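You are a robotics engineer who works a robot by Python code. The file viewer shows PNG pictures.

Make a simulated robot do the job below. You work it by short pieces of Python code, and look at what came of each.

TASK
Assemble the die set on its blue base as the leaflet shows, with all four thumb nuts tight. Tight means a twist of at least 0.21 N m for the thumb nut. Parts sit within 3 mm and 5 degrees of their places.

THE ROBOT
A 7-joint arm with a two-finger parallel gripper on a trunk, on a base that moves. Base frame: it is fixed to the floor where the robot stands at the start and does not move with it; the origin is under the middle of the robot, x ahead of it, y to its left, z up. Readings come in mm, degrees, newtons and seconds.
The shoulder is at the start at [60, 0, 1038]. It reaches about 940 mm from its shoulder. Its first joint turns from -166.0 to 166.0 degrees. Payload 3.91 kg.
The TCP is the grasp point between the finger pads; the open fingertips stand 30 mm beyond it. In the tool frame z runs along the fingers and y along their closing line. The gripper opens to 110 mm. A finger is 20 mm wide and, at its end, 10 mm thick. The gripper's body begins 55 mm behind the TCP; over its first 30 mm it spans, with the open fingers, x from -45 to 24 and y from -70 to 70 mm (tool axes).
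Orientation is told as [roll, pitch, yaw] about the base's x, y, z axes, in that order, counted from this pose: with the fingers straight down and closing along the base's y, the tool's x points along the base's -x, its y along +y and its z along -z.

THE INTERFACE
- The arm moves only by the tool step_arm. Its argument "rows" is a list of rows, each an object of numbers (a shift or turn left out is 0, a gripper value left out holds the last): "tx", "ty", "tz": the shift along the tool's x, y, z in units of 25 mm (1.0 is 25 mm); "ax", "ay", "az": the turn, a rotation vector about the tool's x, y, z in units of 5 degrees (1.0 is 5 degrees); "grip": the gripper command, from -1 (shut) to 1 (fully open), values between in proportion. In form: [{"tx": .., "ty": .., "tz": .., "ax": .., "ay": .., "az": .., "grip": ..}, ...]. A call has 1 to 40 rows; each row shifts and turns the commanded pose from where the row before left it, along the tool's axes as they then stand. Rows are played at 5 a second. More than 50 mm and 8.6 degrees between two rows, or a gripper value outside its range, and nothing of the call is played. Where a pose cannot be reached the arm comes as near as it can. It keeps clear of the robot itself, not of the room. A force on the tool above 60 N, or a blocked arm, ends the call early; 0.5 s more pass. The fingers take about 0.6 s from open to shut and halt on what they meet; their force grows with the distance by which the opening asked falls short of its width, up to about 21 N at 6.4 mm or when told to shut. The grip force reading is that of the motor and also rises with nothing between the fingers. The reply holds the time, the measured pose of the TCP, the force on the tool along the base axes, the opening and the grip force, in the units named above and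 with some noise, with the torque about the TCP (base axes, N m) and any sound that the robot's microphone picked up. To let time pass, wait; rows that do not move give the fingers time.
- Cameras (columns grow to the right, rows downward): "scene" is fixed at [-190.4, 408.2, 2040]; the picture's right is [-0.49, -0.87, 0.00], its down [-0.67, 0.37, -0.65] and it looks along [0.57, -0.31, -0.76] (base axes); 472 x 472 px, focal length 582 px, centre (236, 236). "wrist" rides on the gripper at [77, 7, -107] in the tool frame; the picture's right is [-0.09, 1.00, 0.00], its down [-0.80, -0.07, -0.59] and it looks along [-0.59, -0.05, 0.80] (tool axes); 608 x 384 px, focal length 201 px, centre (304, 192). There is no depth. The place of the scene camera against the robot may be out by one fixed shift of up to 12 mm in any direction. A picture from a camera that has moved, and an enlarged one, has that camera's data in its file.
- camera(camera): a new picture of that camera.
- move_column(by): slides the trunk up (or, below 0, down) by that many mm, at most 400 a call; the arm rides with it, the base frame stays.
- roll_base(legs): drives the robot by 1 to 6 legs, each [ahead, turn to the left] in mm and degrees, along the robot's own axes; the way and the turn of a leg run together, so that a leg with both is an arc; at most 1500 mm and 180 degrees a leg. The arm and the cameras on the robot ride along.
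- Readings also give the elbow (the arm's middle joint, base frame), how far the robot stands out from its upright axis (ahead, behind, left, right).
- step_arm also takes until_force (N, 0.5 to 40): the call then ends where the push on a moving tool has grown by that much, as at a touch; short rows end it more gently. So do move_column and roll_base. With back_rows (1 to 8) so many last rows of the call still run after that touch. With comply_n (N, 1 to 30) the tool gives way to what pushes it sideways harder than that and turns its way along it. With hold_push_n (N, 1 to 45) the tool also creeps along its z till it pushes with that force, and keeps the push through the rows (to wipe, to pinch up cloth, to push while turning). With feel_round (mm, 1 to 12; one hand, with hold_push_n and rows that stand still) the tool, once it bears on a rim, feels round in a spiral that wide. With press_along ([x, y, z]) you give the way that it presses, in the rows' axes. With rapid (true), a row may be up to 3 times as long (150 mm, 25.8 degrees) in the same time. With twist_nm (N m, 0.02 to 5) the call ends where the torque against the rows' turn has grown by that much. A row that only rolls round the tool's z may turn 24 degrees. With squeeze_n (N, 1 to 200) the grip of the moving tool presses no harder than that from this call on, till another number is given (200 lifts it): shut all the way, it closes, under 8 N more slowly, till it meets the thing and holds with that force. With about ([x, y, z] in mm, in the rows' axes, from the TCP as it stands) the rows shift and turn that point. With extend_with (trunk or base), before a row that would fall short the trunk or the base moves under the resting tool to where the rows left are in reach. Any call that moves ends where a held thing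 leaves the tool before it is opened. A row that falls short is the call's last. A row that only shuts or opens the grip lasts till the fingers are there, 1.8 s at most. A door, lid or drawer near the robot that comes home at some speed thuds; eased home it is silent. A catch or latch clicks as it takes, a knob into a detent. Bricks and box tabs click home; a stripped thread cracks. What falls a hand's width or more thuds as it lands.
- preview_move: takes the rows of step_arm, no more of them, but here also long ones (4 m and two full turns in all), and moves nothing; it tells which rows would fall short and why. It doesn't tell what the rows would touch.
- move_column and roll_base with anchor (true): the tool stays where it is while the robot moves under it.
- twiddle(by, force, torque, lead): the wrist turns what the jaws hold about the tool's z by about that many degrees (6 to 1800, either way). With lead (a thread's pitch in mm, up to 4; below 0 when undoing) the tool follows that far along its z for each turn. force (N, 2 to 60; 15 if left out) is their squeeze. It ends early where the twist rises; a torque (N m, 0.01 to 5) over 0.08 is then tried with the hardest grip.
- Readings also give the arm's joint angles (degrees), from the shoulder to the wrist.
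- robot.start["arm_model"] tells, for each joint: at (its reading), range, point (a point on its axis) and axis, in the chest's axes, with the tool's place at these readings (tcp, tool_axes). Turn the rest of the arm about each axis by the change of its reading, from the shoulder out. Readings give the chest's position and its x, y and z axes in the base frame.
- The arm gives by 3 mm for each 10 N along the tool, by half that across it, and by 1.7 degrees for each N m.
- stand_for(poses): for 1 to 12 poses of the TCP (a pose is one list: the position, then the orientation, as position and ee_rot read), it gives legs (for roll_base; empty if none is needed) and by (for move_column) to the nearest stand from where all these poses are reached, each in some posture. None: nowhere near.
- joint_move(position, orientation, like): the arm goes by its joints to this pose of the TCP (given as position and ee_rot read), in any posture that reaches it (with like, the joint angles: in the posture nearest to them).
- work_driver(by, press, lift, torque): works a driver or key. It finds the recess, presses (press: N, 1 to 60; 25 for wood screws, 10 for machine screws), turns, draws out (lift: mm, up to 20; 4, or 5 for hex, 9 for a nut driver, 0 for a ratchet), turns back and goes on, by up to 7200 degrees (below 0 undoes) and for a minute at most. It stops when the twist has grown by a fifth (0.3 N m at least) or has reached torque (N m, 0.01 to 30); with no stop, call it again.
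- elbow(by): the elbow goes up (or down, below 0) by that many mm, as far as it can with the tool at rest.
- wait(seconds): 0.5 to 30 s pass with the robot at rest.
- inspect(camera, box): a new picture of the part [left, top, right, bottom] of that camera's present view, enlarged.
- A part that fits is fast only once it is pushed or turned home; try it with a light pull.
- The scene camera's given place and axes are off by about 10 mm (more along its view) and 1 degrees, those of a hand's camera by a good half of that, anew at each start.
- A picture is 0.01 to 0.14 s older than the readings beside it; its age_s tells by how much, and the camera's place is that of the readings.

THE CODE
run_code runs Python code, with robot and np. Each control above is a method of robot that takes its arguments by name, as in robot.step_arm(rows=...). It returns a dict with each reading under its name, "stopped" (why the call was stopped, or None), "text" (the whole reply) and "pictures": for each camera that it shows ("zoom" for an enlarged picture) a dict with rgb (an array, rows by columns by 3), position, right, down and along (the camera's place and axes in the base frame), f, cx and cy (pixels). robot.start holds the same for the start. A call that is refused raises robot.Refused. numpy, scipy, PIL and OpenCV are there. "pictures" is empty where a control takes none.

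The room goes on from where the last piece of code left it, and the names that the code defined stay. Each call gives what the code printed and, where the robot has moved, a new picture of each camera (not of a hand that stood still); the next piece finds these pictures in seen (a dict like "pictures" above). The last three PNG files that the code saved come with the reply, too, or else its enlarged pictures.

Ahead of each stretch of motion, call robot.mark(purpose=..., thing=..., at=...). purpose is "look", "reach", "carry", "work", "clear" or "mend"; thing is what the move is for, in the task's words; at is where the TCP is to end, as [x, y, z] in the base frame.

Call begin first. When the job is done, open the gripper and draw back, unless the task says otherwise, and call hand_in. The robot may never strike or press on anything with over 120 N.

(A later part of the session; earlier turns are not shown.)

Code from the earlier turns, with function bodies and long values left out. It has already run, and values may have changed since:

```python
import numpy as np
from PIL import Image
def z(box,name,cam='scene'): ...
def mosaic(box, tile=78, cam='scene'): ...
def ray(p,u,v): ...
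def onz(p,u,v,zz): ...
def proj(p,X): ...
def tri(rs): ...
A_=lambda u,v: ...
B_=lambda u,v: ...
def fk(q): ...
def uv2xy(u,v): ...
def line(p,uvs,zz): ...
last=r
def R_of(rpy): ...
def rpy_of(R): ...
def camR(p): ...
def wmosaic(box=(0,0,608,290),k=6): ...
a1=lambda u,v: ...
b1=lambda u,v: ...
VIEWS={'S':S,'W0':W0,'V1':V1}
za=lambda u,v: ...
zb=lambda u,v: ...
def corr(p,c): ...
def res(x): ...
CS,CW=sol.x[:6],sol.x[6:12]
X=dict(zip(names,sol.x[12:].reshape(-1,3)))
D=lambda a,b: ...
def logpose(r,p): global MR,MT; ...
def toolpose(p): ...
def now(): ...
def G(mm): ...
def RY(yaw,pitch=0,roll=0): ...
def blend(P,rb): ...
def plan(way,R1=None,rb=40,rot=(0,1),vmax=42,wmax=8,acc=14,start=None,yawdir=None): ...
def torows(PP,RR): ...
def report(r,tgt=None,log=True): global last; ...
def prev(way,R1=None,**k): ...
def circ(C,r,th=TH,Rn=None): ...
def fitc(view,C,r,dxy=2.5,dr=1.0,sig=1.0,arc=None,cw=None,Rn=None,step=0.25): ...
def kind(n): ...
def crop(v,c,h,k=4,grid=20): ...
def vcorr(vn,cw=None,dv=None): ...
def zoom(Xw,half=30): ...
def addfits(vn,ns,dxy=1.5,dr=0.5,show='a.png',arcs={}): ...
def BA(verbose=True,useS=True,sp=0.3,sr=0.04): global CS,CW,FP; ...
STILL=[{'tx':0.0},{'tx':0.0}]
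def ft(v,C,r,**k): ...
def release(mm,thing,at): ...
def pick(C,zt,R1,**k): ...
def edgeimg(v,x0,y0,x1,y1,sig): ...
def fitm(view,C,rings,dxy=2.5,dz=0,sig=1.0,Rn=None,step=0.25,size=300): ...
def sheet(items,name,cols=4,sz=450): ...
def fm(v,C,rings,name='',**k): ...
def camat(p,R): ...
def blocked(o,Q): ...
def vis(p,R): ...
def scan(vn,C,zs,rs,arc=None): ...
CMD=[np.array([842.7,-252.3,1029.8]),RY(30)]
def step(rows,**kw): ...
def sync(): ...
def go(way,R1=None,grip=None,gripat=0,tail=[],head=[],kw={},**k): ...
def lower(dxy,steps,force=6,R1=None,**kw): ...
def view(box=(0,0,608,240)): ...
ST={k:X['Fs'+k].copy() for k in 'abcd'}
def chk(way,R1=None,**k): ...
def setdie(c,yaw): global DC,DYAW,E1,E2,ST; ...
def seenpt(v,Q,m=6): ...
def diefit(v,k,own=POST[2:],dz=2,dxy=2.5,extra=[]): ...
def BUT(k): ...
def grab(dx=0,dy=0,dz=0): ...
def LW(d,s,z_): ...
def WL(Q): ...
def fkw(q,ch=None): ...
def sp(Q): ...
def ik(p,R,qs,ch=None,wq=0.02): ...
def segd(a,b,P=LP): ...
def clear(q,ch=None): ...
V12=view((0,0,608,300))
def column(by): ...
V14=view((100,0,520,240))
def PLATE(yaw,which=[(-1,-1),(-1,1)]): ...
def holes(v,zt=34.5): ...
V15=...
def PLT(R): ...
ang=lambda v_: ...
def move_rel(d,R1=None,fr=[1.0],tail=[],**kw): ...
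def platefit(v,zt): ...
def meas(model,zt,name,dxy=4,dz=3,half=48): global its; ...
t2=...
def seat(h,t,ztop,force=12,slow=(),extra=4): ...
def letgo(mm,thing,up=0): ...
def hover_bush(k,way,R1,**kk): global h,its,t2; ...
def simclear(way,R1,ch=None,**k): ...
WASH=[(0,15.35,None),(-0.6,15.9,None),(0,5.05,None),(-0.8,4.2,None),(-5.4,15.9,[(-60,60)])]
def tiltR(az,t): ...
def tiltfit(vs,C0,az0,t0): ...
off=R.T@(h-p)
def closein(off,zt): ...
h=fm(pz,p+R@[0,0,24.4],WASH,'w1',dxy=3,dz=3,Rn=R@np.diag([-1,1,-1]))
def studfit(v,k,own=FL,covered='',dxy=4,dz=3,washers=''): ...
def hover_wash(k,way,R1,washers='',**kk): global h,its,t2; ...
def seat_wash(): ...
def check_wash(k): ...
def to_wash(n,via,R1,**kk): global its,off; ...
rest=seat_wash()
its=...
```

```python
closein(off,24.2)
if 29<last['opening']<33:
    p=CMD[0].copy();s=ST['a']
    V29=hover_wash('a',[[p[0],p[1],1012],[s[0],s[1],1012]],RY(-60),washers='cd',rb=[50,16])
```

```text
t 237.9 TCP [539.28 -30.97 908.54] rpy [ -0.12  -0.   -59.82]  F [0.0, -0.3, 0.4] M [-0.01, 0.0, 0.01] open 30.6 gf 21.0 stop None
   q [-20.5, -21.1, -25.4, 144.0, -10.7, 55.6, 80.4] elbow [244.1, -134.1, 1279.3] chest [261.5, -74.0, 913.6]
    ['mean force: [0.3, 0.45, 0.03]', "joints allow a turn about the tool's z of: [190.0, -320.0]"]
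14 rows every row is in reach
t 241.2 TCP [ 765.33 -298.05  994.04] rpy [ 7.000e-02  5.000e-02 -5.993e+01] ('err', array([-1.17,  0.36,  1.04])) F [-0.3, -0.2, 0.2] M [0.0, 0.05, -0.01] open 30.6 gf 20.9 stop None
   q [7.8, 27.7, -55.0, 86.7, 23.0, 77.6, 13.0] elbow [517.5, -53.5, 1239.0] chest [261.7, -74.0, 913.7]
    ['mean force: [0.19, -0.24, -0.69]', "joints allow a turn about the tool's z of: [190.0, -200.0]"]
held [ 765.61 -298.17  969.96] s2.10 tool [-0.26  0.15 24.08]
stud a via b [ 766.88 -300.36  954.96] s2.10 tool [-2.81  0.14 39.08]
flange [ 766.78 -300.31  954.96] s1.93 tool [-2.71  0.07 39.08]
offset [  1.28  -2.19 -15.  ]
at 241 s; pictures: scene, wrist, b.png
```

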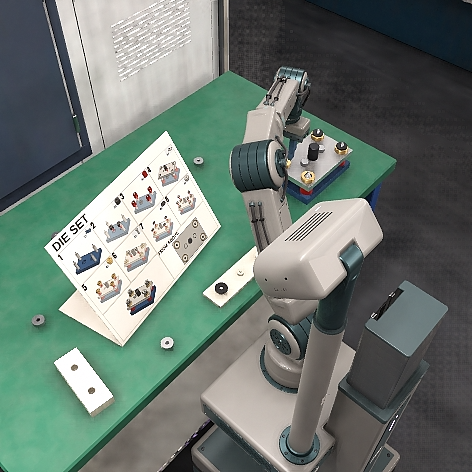

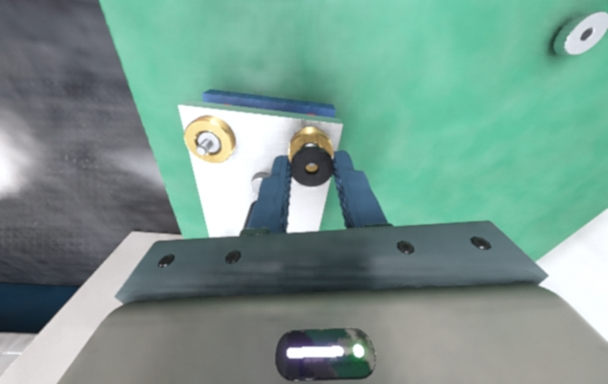

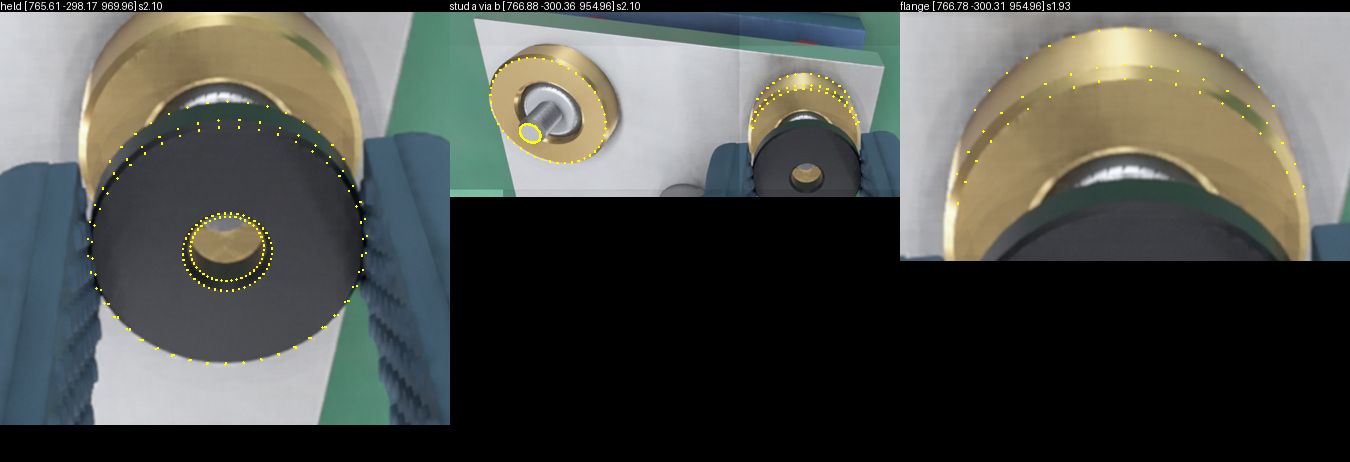

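```python
rest=seat_wash()
if abs(rest)<3:
    letgo(52,'washer');its=[];check_wash('a')
    X['Fw4']=X['Fw4']+[1.5,1.5,0]
    to_wash('Fw4',[],RY(-50),rb=[18,45])
```

```text
t 244.2 TCP [ 766.66 -299.91  970.09] rpy [-2.000e-02  2.000e-02 -5.998e+01]  F [0.0, 0.9, 0.8] M [0.03, 0.01, -0.05] open 30.6 gf 21.2 stop stopped in row 12: the force on the tool changed by as much as was asked; the commanded pose now lies on the row's line, as far along as the tool got
   q [8.6, 28.8, -54.0, 89.0, 23.9, 74.5, 12.1] elbow [520.7, -53.6, 1234.4] chest [261.6, -74.0, 913.7]
    ["joints allow a turn about the tool's z of: [190.0, -200.0]", "stopped in row 12: the force on the tool changed by as much as was asked; the commanded pose now lies on the row's line, as far along as the tool got"]
went down 23.9 of 23.8
open 51.7 [1.3, 0.1, -0.8]
stud [ 767.13 -299.28  955.07] s2.46 tool [ 0.42  0.72 14.81]
washer [ 766.95 -300.04  945.82] s2.20 tool [-0.16  0.2  24.05]
washer top below stud tip [0.18 0.76 9.24]
15 rows every row is in reach
t 248.5 TCP [517.16  33.56 923.17] rpy [ -0.11   0.32 -49.94] ('err', array([-0.61, -1.71, -1.13])) F [-0.1, 0.0, 0.0] M [0.0, 0.03, 0.01] open 51.7 gf 0.0 stop None
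   q [-28.6, -21.7, -17.3, 142.6, -7.1, 58.5, 84.0] elbow [251.6, -140.5, 1278.6] chest [261.5, -74.0, 913.3]
    ['mean force: [0.37, 0.18, -0.48]', "joints allow a turn about the tool's z of: [110.0, -330.0]"]
Fw4 [516.53  34.45 884.38] s1.95 tool [ 0.87  0.16 38.8 ]
at 249 s; pictures: scene, wrist, a.png, b.png
```

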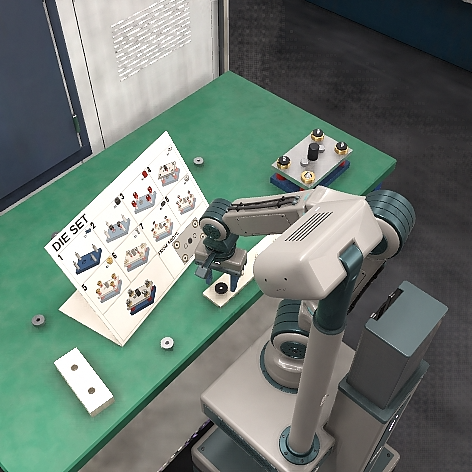

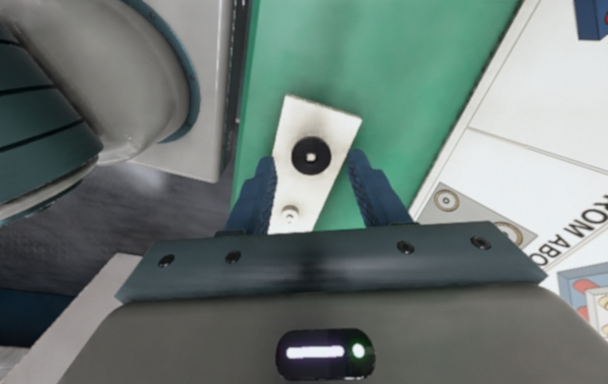

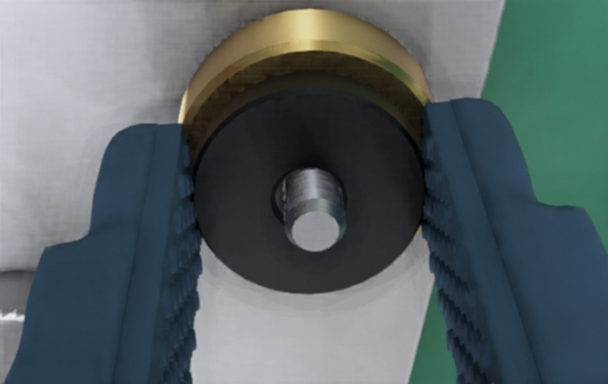

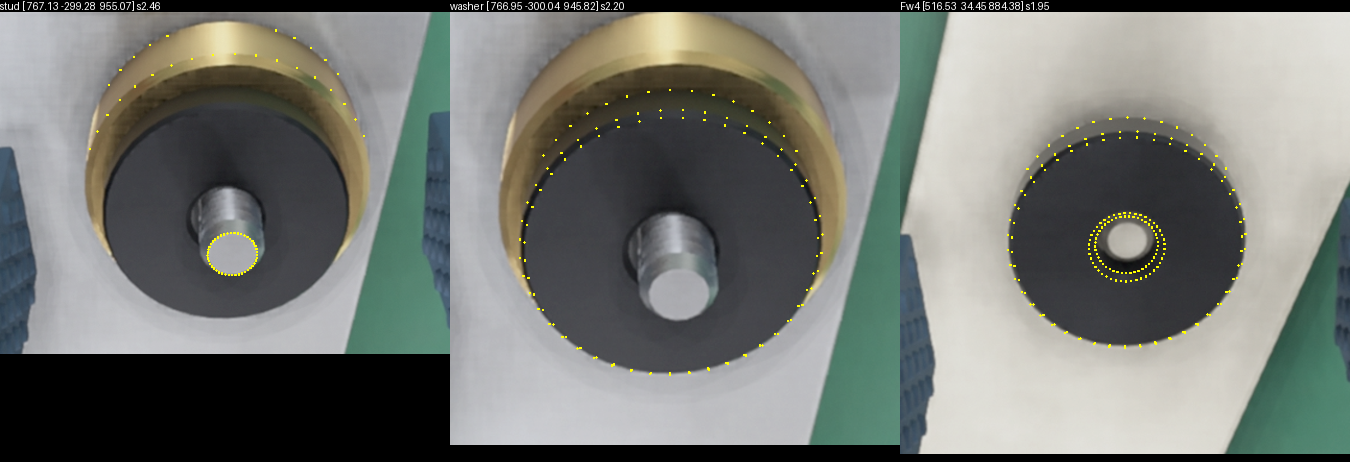

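```python
closein(off,24.2)
if 29<last['opening']<33:
    p=CMD[0].copy();s=ST['b']
    V30=hover_wash('b',[[p[0],p[1],1012],[s[0],s[1],1012]],RY(-50),washers='acd',rb=[50,16])
```

```text
t 250.4 TCP [517.88  34.28 910.  ] rpy [ -0.08   0.3  -49.97]  F [-0.4, -0.2, 0.8] M [-0.01, -0.01, -0.04] open 30.6 gf 20.6 stop None
   q [-28.5, -20.5, -17.4, 144.3, -7.0, 55.6, 83.9] elbow [256.7, -136.3, 1279.9] chest [261.6, -74.0, 913.3]
    ['mean force: [0.06, -0.4, -0.07]', "joints allow a turn about the tool's z of: [110.0, -330.0]"]
15 rows every row is in reach
t 254.8 TCP [ 686.28 -324.3   993.04] rpy [-1.500e-01  4.000e-02 -4.998e+01] ('err', array([-0.55,  0.73,  0.04])) F [-0.1, 0.6, -0.1] M [-0.01, 0.02, 0.01] open 30.6 gf 20.9 stop None
   q [0.0, 24.7, -71.1, 97.7, 24.0, 75.2, -8.1] elbow [491.4, -38.5, 1254.8] chest [261.2, -73.0, 913.1]
    ['mean force: [0.08, 0.03, -0.24]', "joints allow a turn about the tool's z of: [210.0, -180.0]"]
held [ 686.27 -324.27  967.98] s2.01 tool [1.000e-02 7.000e-02 2.506e+01]
stud b via a [ 687.43 -325.09  954.46] s1.76 tool [-1.37  0.46 38.58]
flange [ 687.48 -325.07  954.46] s1.92 tool [-1.39  0.52 38.58]
offset [  1.16  -0.83 -13.53]
at 255 s; pictures: scene, wrist, b.png
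```

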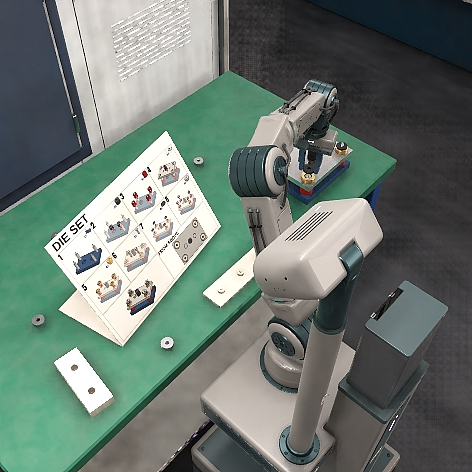

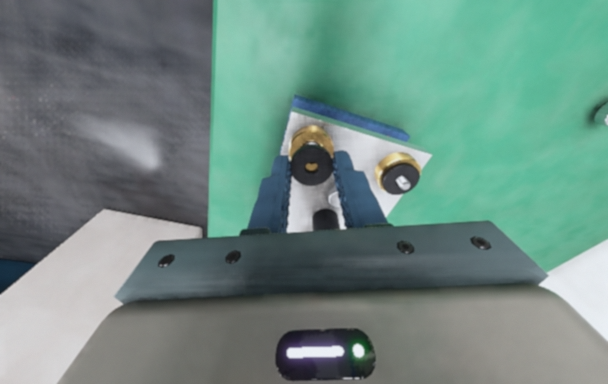

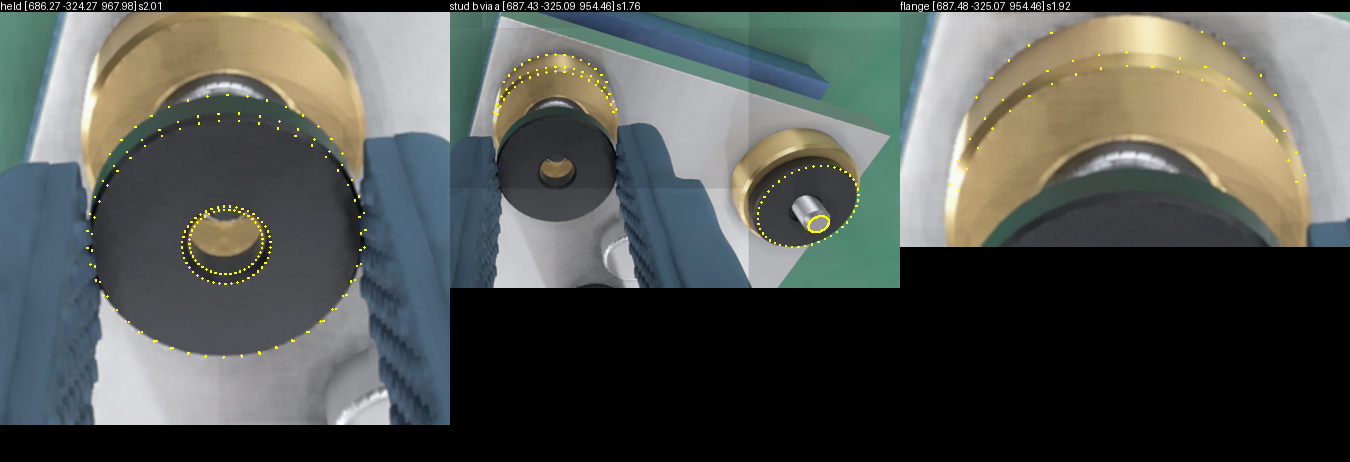

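```python
rest=seat_wash()
VIEWS.update(V14=V14,V29=V29,V15=V15)
c=X['nut1'].copy();its=[]
obs=[]
for vn in('V5','V7','V14','V15'):
    f=fitc(VIEWS[vn],c,13.5,dxy=4,dr=1.2);its.append((f"{vn} {f['C'].round(1)} r{f['r']:.2f}",f['ov']));obs.append(ray(corr(VIEWS[vn],CW),*f['uv']))
print(tri(obs))
sheet(its,'b.png',sz=300)
f=fitc(V14,c,13.5,dxy=4,dr=1.2);c=f['C']
scan('V14',c,c[2]+np.arange(-2,2,.1),np.arange(2.5,16,.1));scan('V14',c,c[2]+np.arange(-18,-1,.2),np.arange(7,16,.1),[(-60,60)])
crop(V14,proj(corr(V14,CW),c-[0,0,6]),200,4,50).save('c.png')
```

```text
t 257.5 TCP [ 687.47 -325.35  971.87] rpy [ -0.22  -0.05 -49.91]  F [0.6, 0.5, 0.1] M [0.06, -0.01, -0.03] open 30.5 gf 21.2 stop stopped in row 11: the force on the tool changed by as much as was asked; the commanded pose now lies on the row's line, as far along as the tool got
   q [1.1, 25.8, -69.6, 99.9, 25.2, 72.3, -9.0] elbow [496.9, -38.3, 1249.5] chest [261.2, -73.0, 913.0]
    ["joints allow a turn about the tool's z of: [210.0, -180.0]", "stopped in row 11: the force on the tool changed by as much as was asked; the commanded pose now lies on the row's line, as far along as the tool got"]
went down 21.2 of 22.3
(array([ 947.02628714, -124.63703162,  875.76473506]), [np.float64(0.6985158780748814), np.float64(1.1504422311484648), np.float64(1.8908432594343738), np.float64(0.5872084307689681)])
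V14 [(-0.6, 4.4, 2.01), (0.0, 14.2, 1.82), (0.0, 4.9, 1.81), (-0.7, 14.8, 1.66), (0.4, 3.4, 1.44), (1.0, 3.9, 1.34), (1.8, 3.1, 1.27), (1.2, 2.6, 1.1)]
V14 [(-10.8, 14.5, 2.26), (-11.2, 14.2, 2.25), (-1.2, 14.4, 2.07), (-9.4, 7.0, 1.88), (-8.0, 8.2, 1.85), (-6.2, 9.9, 1.66), (-1.2, 13.2, 1.37), (-17.0, 9.3, 1.34)]
crop origin 2079 644 k 4
at 258 s; pictures: scene, wrist, a.png, b.png, c.png
```

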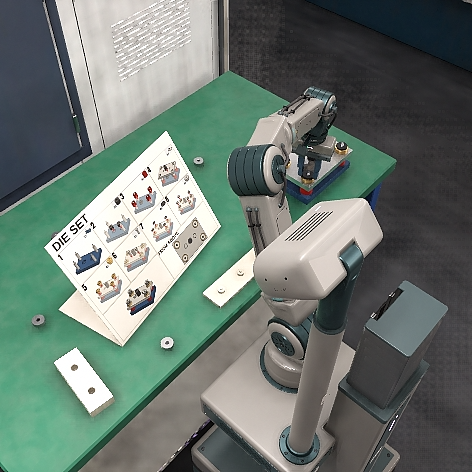

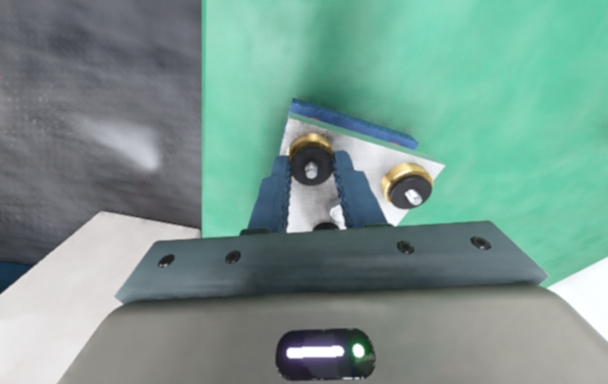

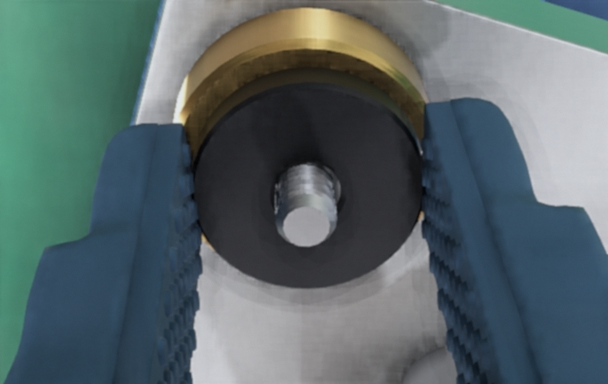

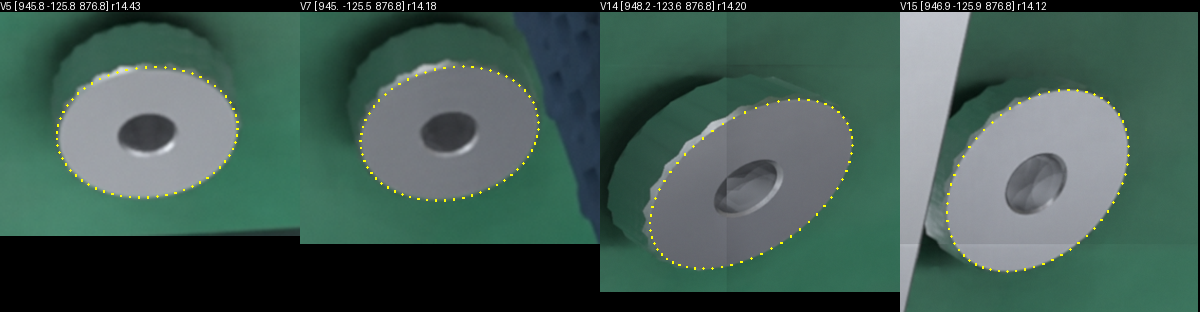

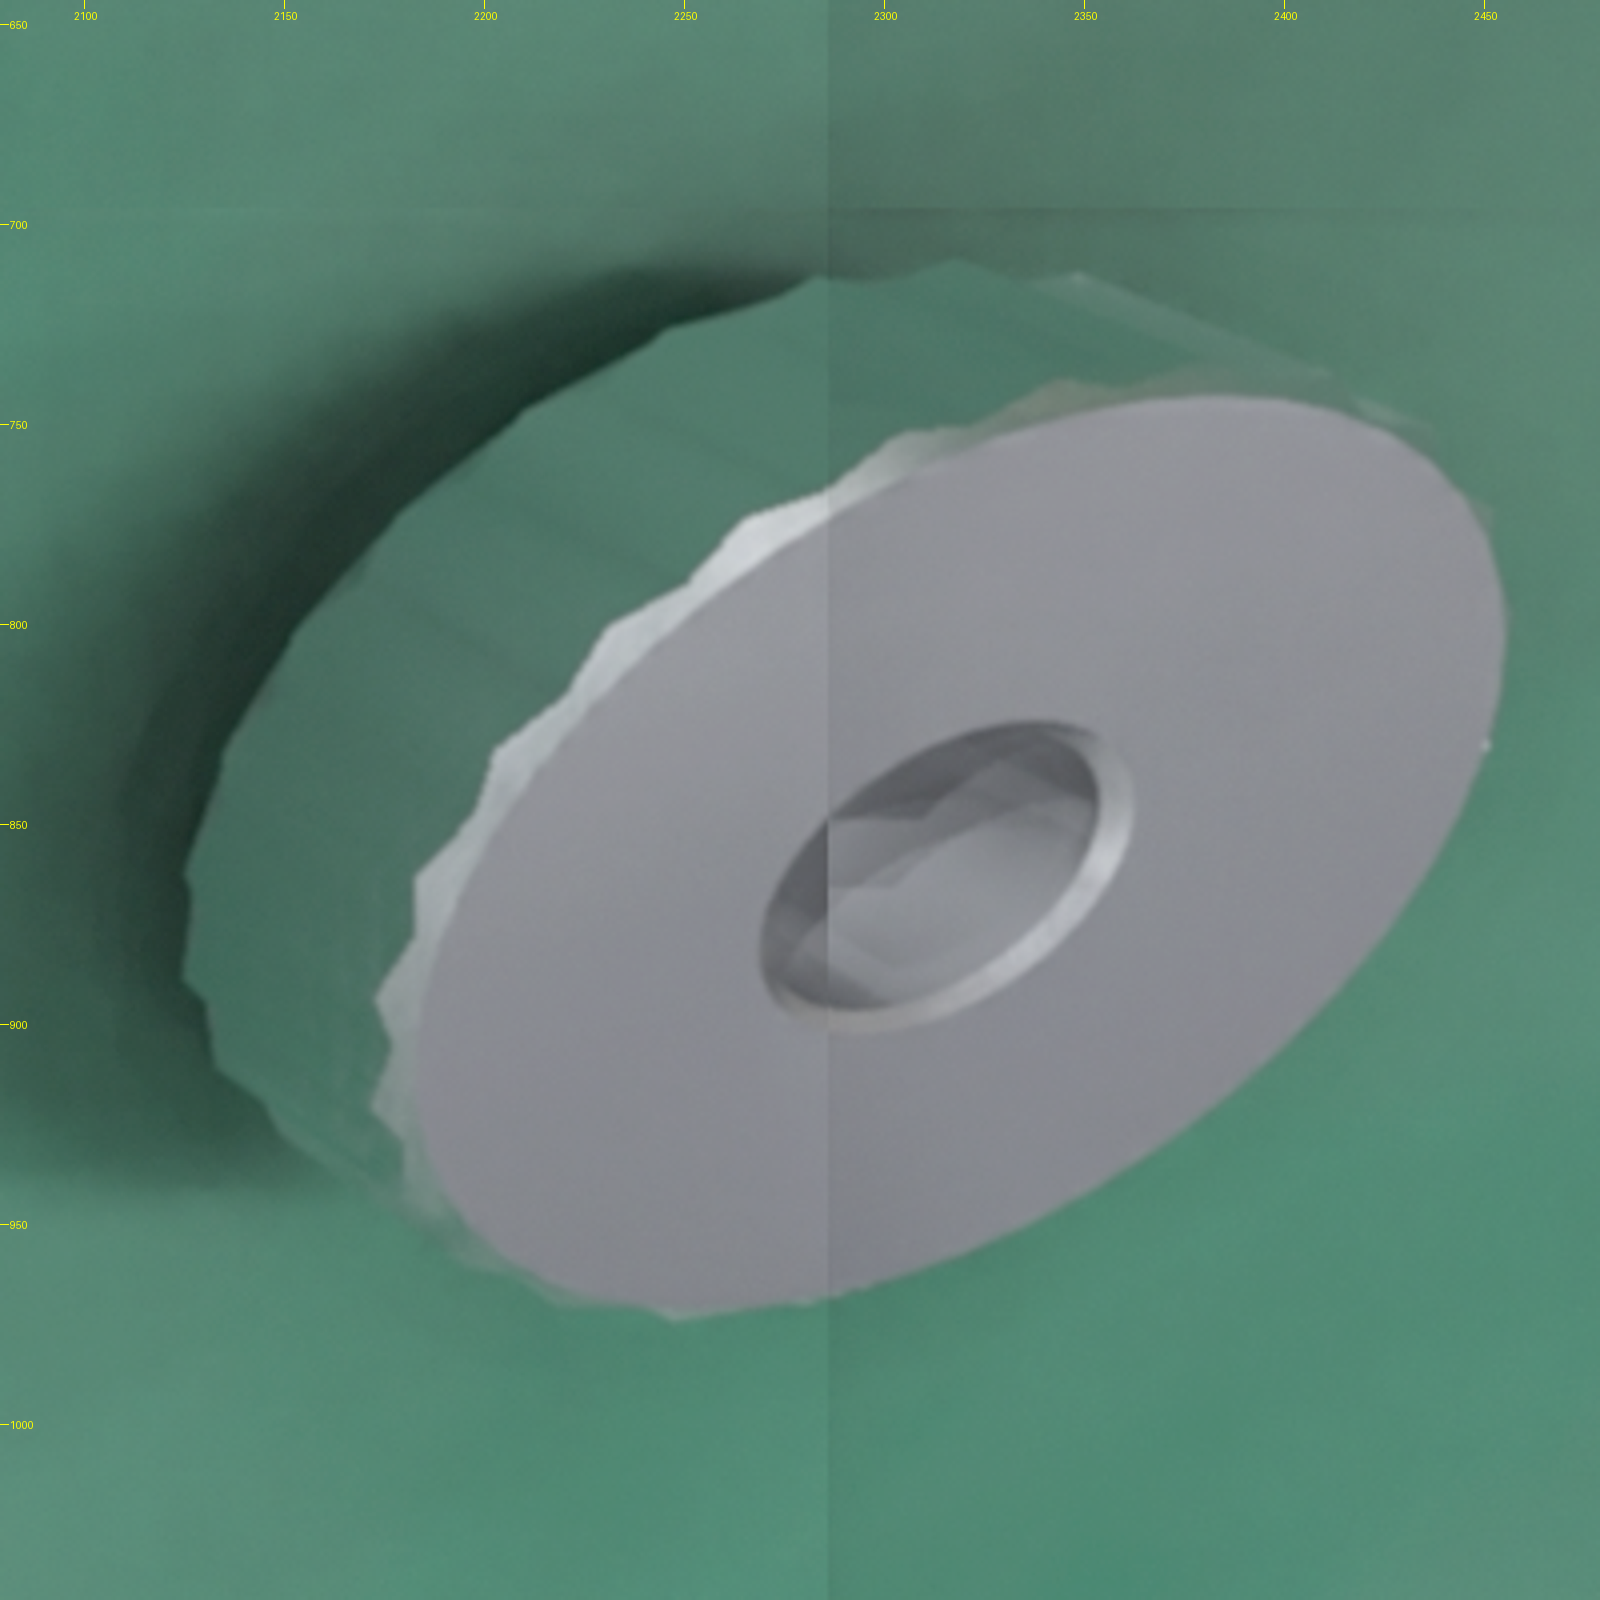

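```python
NUT=[(0,14.2,None),(0,4.9,None),(-0.6,4.35,None),(-10.8,14.7,[(-60,60)])]
its=[];N2=fm(V12,X['nut2']*[1,1,0]+[0,0,876.2],NUT,'nut2',dxy=4)
def to_nut(c,via,R1,name,z0=1012,zh=990,**kk):
    global off
    p=CMD[0].copy();way=[[p[0],p[1],z0]]+via+[[c[0],c[1],zh],[c[0],c[1],897]]
    simclear(way,R1,**kk)
    if not chk(way,R1,**kk): return
    robot.mark(purpose='reach',thing='thumb nut',at=[c[0],c[1],895.5])
    go(way,R1,grip=52,gripat=0.2,acc=12,tail=STILL,**kk)
    off=meas(NUT,21,name,dxy=5,dz=4,half=40);sheet(its,'b.png')
letgo(52,'washer');check_wash('b')
to_nut(N2,[[570,0,1010]],RY(55),'nut2',rb=[20,140,50],rot=(0.1,0.85))
```

```text
nut2 [447.6  211.32 876.2 ] s2.68 tool [-15.82  89.15 204.52]
open 51.2 [0.3, -1.0, 0.1]
stud [ 687.25 -325.94  954.68] s2.40 tool [-0.23 -0.42 17.08]
washer [ 687.48 -325.54  946.63] s2.17 tool [-0.08  0.05 25.13]
washer top below stud tip [-0.24 -0.4   8.05]
{'fore': 192.0, 'fore2': 318.0, 'upper': 317.0, 'hand': 118.0, 'cam': 203.0, 'fing': 70.0, 'body': 59.0} [-62.  -6. -15. 135.  -2.  51.  11.] 0.0
21 rows every row is in reach
t 263.1 TCP [449.7  210.19 896.83] rpy [ 4.000e-02 -5.000e-02  5.503e+01] ('err', array([ 2.1 , -1.14, -0.17])) F [-0.7, 0.2, 0.4] M [0.03, -0.01, -0.01] open 51.2 gf 0.1 stop None
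   q [-63.8, -5.3, -16.9, 134.8, -1.9, 50.3, 11.0] elbow [326.8, -54.0, 1292.6] chest [261.2, -73.0, 912.9]
    ['mean force: [-0.25, 0.1, -0.04]', "joints allow a turn about the tool's z of: [160.0, -190.0]"]
nut2 [449.03 210.59 877.52] s1.96 tool [ 0.07  0.76 19.32]
at 263 s; pictures: scene, wrist, b.png
```

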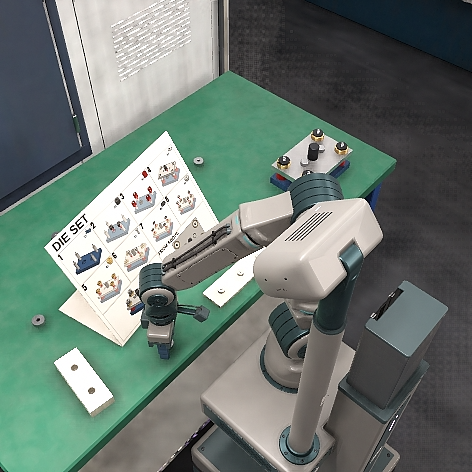

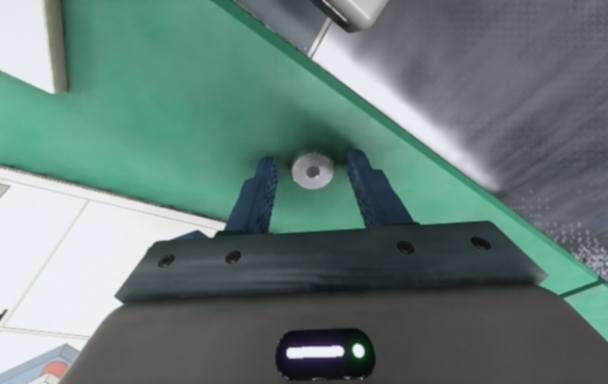

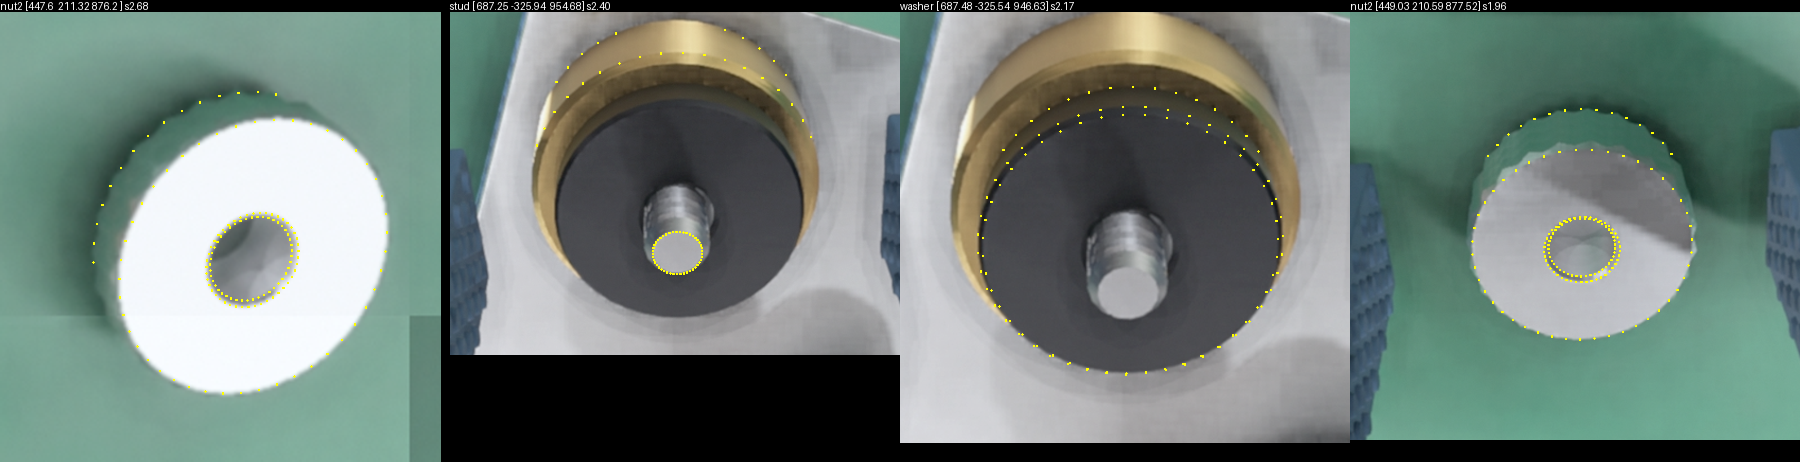

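```python
FW=[(-15.8,19,[(-75,75)]),(-14.8,18,[(-75,75)]),(-26.4,19,[(-60,60)])]
def hover_nut(k,way,R1,covered='',zh=998,**kk):
    global its,h,t2
    s=ST[k];way=way+[[s[0],s[1],zh]]
    simclear(way,R1,**kk)
    if not chk(way,R1,**kk): return
    robot.mark(purpose='carry',thing='thumb nut',at=[s[0],s[1],988])
    go(way,R1,tail=STILL,acc=12,**kk)
    return look_nut(k,covered)
def look_nut(k,covered=''):
    global its,h,t2
    v=view();p,R=now();its=[];pz=zoom(p+R@[0,0,35],36)
    h=fm(pz,p+R@[0,0,19.5],NUT,'held',dxy=3,dz=2)
    rings=list(FW);used=[]
    for j in'abcd':
        if j!=k and seenpt(v,ST[j]):
            o=ST[j]-ST[k];used.append(j)
            rings+=[(o+[0,0,-15.8],19,[(-75,75)]),(o+[0,0,-26.4],19,[(-60,60)])]
            rings+=[(o+[0,0,NUTTOP],14.2,None),(o+[0,0,NUTTOP],4.9,None)] if j in covered else [(o,3,None),(o,3,None)]
    t2=fm(v,ST[k],rings,'stud '+k+' via '+''.join(used),dxy=4,dz=3,sig=1.3);fm(pz,t2,FW,'flange',dxy=1.5)
    sheet(its,'b.png');print('offset',(t2-h).round(2));return v
NUTTOP=7.2
grab(off[0],off[1],0)
if 27<last['opening']<32:
    p=CMD[0].copy();s=ST['b']
    V31=hover_nut('b',[[p[0],p[1],1010],[570,0,1018],[s[0],s[1],1018]],RY(90),rb=[50,140,17],rot=(0.2,0.9))
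```

```text
t 264.1 TCP [449.71 210.35 896.7 ] rpy [ 2.000e-02 -3.000e-02  5.502e+01]  F [0.9, -0.2, -0.4] M [0.0, 0.0, -0.01] open 28.9 gf 20.6 stop None
   q [-63.8, -5.3, -16.9, 134.8, -1.9, 50.3, 11.0] elbow [326.8, -54.0, 1292.6] chest [261.2, -73.0, 912.9]
    ['mean force: [0.36, -0.05, 0.31]', "joints allow a turn about the tool's z of: [160.0, -190.0]"]
{'fore': 192.0, 'fore2': 395.0, 'upper': 332.0, 'hand': 117.0, 'cam': 202.0, 'fing': 69.0, 'body': 59.0} [-69. -52. -78.  97. -51.  95. -80.] 0.0
20 rows every row is in reach
t 268.6 TCP [ 685.48 -323.95  996.24] rpy [-0.14  0.11 89.85] ('err', array([-1.35,  1.07, -1.76])) F [0.3, -0.3, -0.5] M [-0.02, 0.02, -0.01] open 28.9 gf 20.9 stop None
   q [-69.0, -52.7, -78.1, 97.6, -51.5, 94.6, -79.7] elbow [339.6, -354.2, 1150.1] chest [261.3, -73.2, 912.7]
    ['mean force: [-0.02, 0.43, -0.93]', "joints allow a turn about the tool's z of: [290.0, -100.0]"]
held [ 685.35 -324.01  977.03] s2.59 tool [ 0.02  0.18 19.21]
stud b via a [ 687.18 -326.08  954.07] s2.04 tool [ 2.04 -1.6  42.18]
flange [ 687.28 -326.05  954.07] s2.49 tool [ 2.01 -1.7  42.18]
offset [  1.83  -2.07 -22.96]
at 269 s; pictures: scene, wrist, b.png
```

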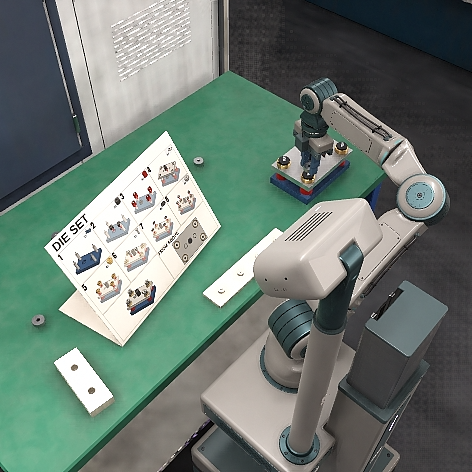

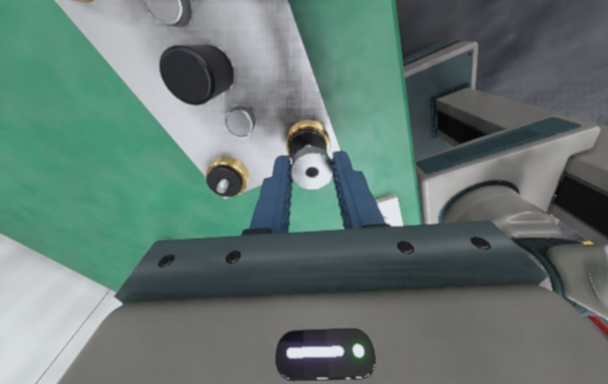

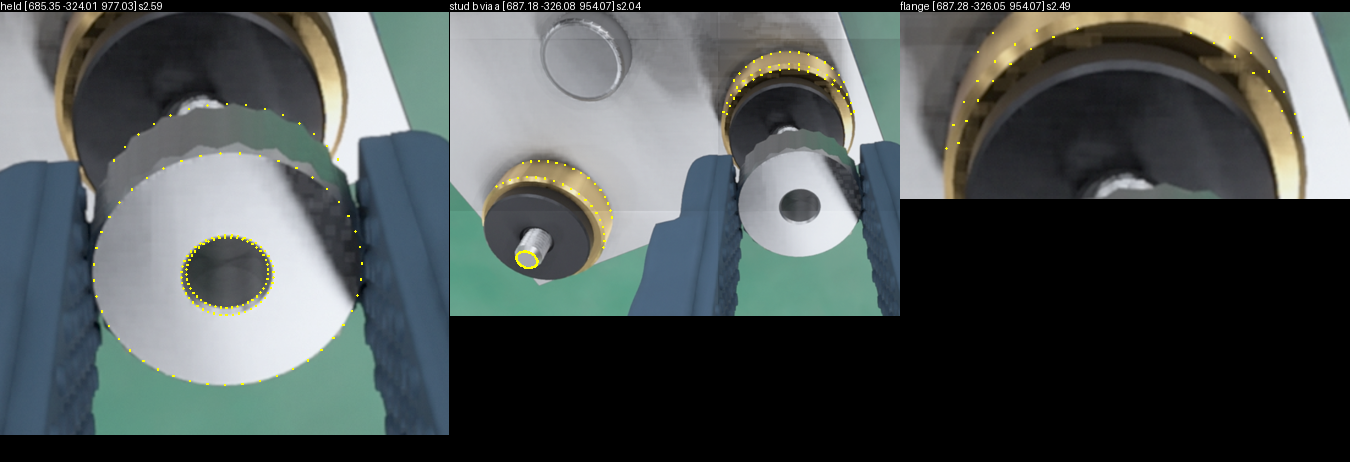

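```python
def nutstate(k,zt=19.3,save='b.png'):
    global its
    p,R=now();pz=zoom(p+R@[0,0,zt+10],42);its=[]
    a=fm(pz,p+R@[0,0,zt],NUT,'nut',dxy=2.5,dz=2.5)
    rings=[(-15.8,19,[(-80,80)]),(-14.8,18,[(-80,80)]),(-26.4,19,[(-70,70)]),(-9.4,15.9,[(-50,50)])]
    b=fm(pz,ST[k],FW,'stud',dxy=3)
    print('nut - stud',(a-b).round(2));its.append(('raw',Image.fromarray(pz['rgb']).crop((112,0,496,384)).resize((450,450))))
    sheet(its,save);return a,b
lower(t2-h,[1,2,2,1.5,1.2,1.2,1.2,1.2,1.2,1.2,1.2,1.2],force=3.5)
a,b=nutstate('b')
```

```text
t 271.2 TCP [ 685.79 -324.58  986.51] rpy [-0.09  0.12 89.84]  F [0.8, -0.1, 1.1] M [0.01, 0.04, 0.02] open 28.9 gf 20.8 stop stopped in row 10: the force on the tool changed by as much as was asked; the commanded pose now lies on the row's line, as far along as the tool got
   q [-69.2, -53.3, -79.1, 98.3, -52.2, 93.6, -79.7] elbow [337.7, -355.6, 1147.5] chest [261.2, -73.1, 912.6]
    ["joints allow a turn about the tool's z of: [290.0, -100.0]", "stopped in row 10: the force on the tool changed by as much as was asked; the commanded pose now lies on the row's line, as far along as the tool got"]
nut [ 685.69 -324.49  967.17] s2.65 tool [-0.13  0.13 19.34]
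stud [ 685.91 -324.87  955.07] s2.38 tool [ 0.22 -0.08 31.45]
nut - stud [-0.22  0.38 12.11]
at 271 s; pictures: scene, wrist, b.png
```

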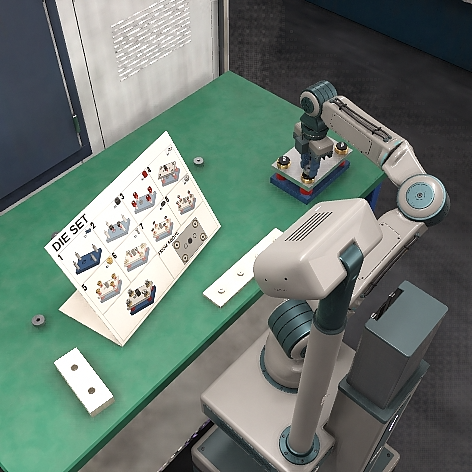

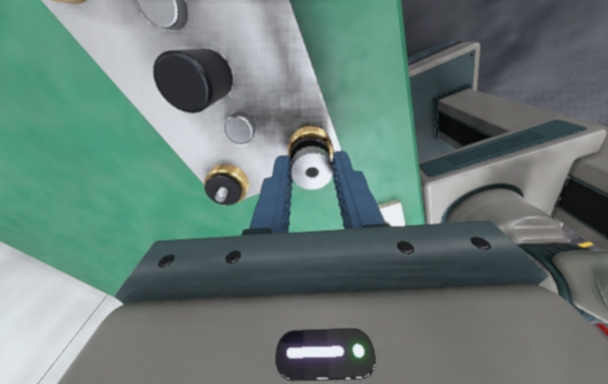

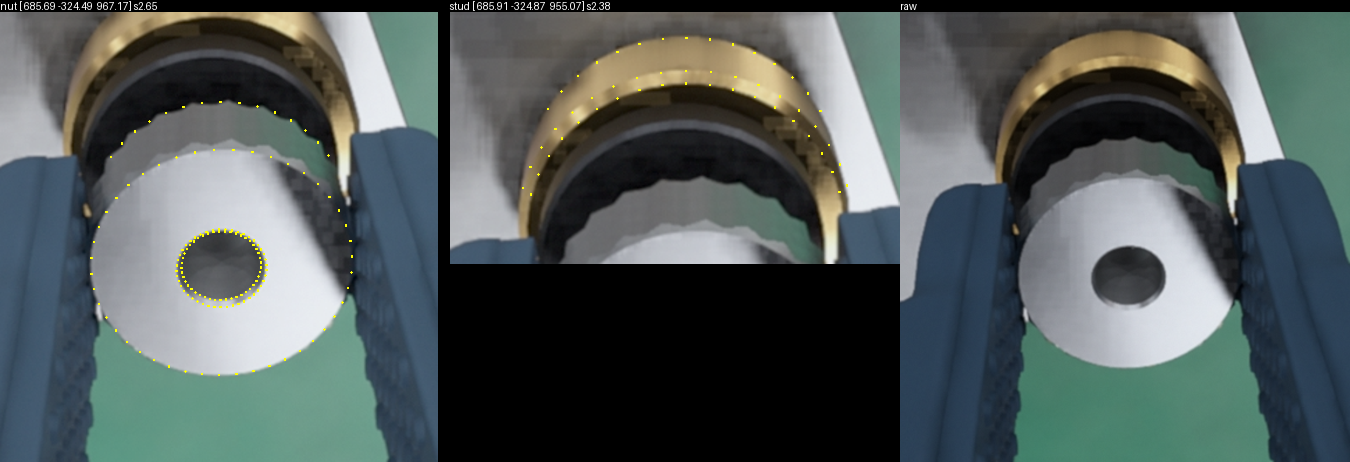

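```python
p=CMD[0].copy();robot.mark(purpose='work',thing='thumb nut',at=[p[0],p[1],p[2]-5])
rows=[dict(az=a/5) for a in[10,18]+[23]*8+[18,10]]
r=step(rows,hold_push_n=4,twist_nm=0.2);report(r,log=False)
a,b=nutstate('b')
```

```text
t 274.3 TCP [ 686.45 -326.6   986.23] rpy [ 5.0000e-02  2.5000e-01 -1.5014e+02]  F [-2.9, 1.5, 2.9] M [-0.03, 0.0, 0.06] open 28.9 gf 21.2 stop None
   q [-83.9, -17.5, -128.2, 98.4, -14.3, 71.0, 127.1] elbow [376.1, -181.4, 1267.9] chest [260.9, -72.9, 912.6]
    ["joints allow a turn about the tool's z of: [50.0, -340.0]"]
nut [ 686.44 -326.77  966.94] s1.85 tool [-0.18  0.13 19.29]
stud [ 686.8  -326.62  955.07] s2.23 tool [ 0.16  0.17 31.16]
nut - stud [-0.37 -0.15 11.87]
at 274 s; pictures: scene, wrist, b.png
```

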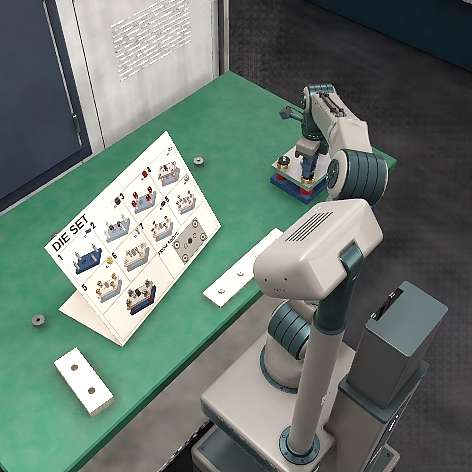

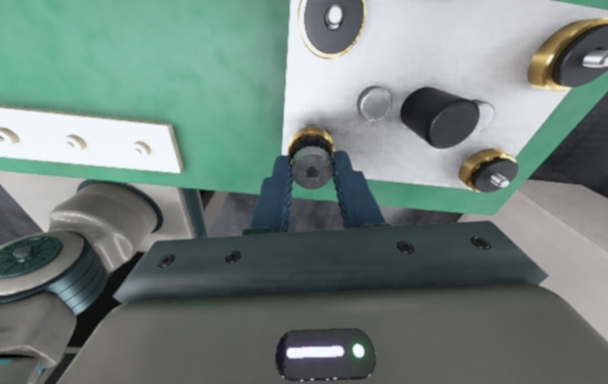

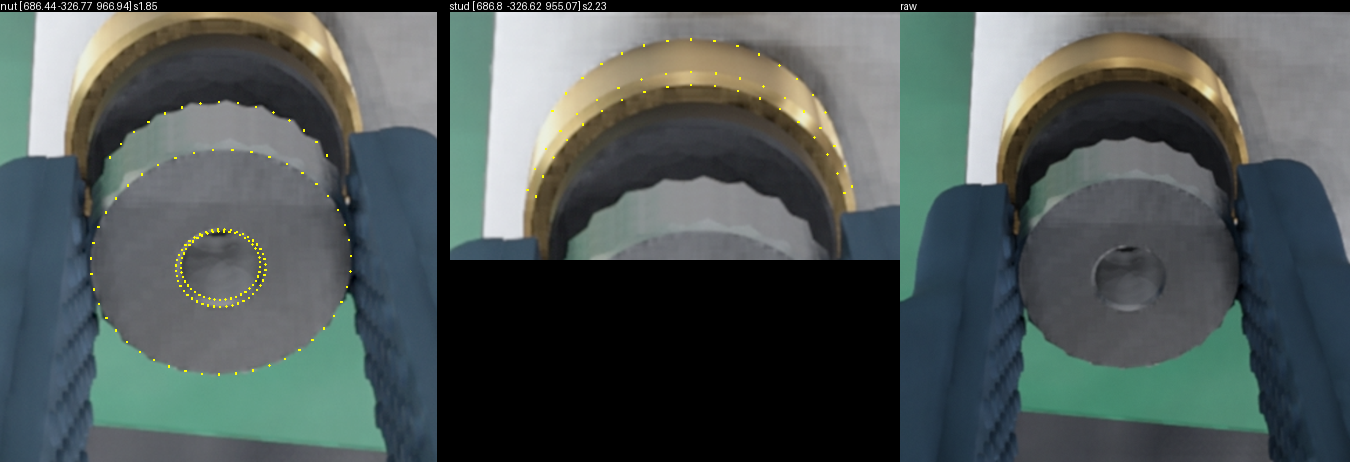

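```python
r=robot.twiddle(by=1800,force=15,torque=0.3,lead=1.25);print({k:v for k,v in r.items() if k not in('text','pictures')});report(r,log=False);sync()
a,b=nutstate('b')
```

```text
{'stopped': None, 't': 340.0, 'position': [686.0, -325.4, 981.5], 'ee_rot': [0.3, 0.0, 179.2], 'wrist_force': [0.3, 0.1, 0.9], 'mean force': [-0.01, 0.05, 0.19], 'moment': [-0.02, 0.0, 0.03], 'opening': 45.1, 'grip_force': 0.1, 'joint angles': [-80.4, -19.0, -123.0, 99.0, -17.0, 70.9, 160.1], 'elbow': [369.0, -190.1, 1264.8], 'trunk travel left (down, up)': [-358.0, 252.0], 'robot x, y, heading': [259.6, -72.8, 17.8], 'stands out': [427.0, 254.0, 258.0, 430.0], 'chest position': [261.2, -73.1, 912.9], 'chest axes': [[0.9523, 0.3053, 0.0], [-0.3053, 0.9523, 0.0001], [0.0, -0.0001, 1.0]], 'fingers rolled': 1110.0, 'strokes': 7}
t 340.0 TCP [ 686.61 -327.26  982.62] rpy [3.0000e-01 1.6000e-01 1.7927e+02]  F [0.3, 0.1, 0.9] M [-0.02, 0.0, 0.03] open 45.1 gf 0.1 stop None
   q [-80.4, -19.0, -123.0, 99.0, -17.0, 70.9, 160.1] elbow [369.0, -190.1, 1264.8] chest [261.2, -73.1, 912.9]
    ['mean force: [-0.01, 0.05, 0.19]', 'fingers rolled: 1110.0', 'strokes: 7']
nut [ 686.59 -327.47  963.03] s2.22 tool [-0.07  0.1  19.59]
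stud [ 687.06 -327.49  955.07] s2.25 tool [ 0.38  0.08 27.56]
nut - stud [-0.47  0.03  7.97]
at 340 s; pictures: scene, wrist, b.png
```

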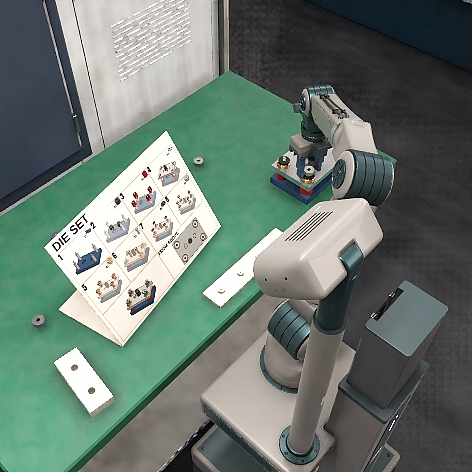

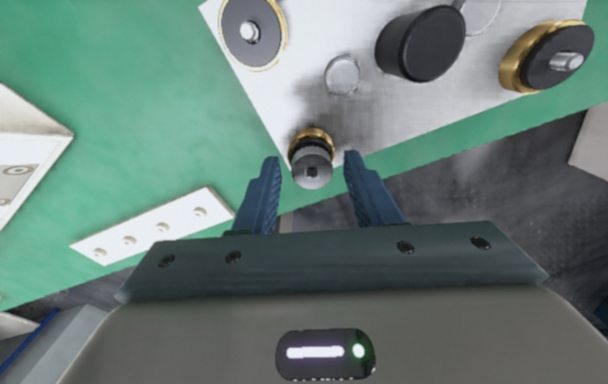

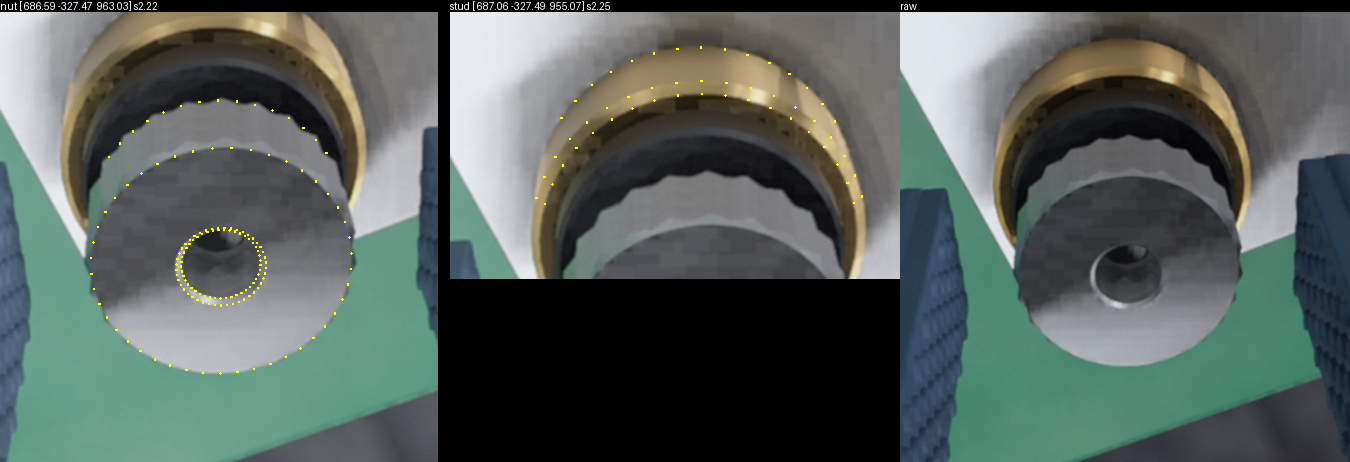

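```python
def tw(by=1800,torque=0.3):
    r=robot.twiddle(by=by,force=15,torque=torque,lead=1.25);report(r,log=False);sync();return r
r=tw()
a,b=nutstate('b')
```

```text
t 362.7 TCP [ 687.39 -325.67  981.49] rpy [-1.5000e-01  7.0000e-02 -1.4054e+02]  F [-0.2, 0.5, -0.2] M [-0.01, -0.03, -0.03] open 44.9 gf 0.1 stop it turns too hard, or the strokes slip, at about 0.28 N m
   q [-74.9, -23.2, -113.8, 98.8, -22.0, 72.7, 124.5] elbow [361.1, -219.1, 1257.9] chest [261.2, -73.1, 912.9]
    ['mean force: [-0.14, 0.07, 0.09]', 'fingers rolled: 140.0', 'strokes: 3', 'stopped: it turns too hard, or the strokes slip, at about 0.28 N m']
nut [ 687.05 -326.05  962.91] s2.02 tool [-0.53  0.13 18.58]
stud [ 687.3  -325.92  955.07] s2.23 tool [-0.26  0.21 26.42]
nut - stud [-0.26 -0.13  7.84]
at 363 s; pictures: scene, wrist, b.png
```

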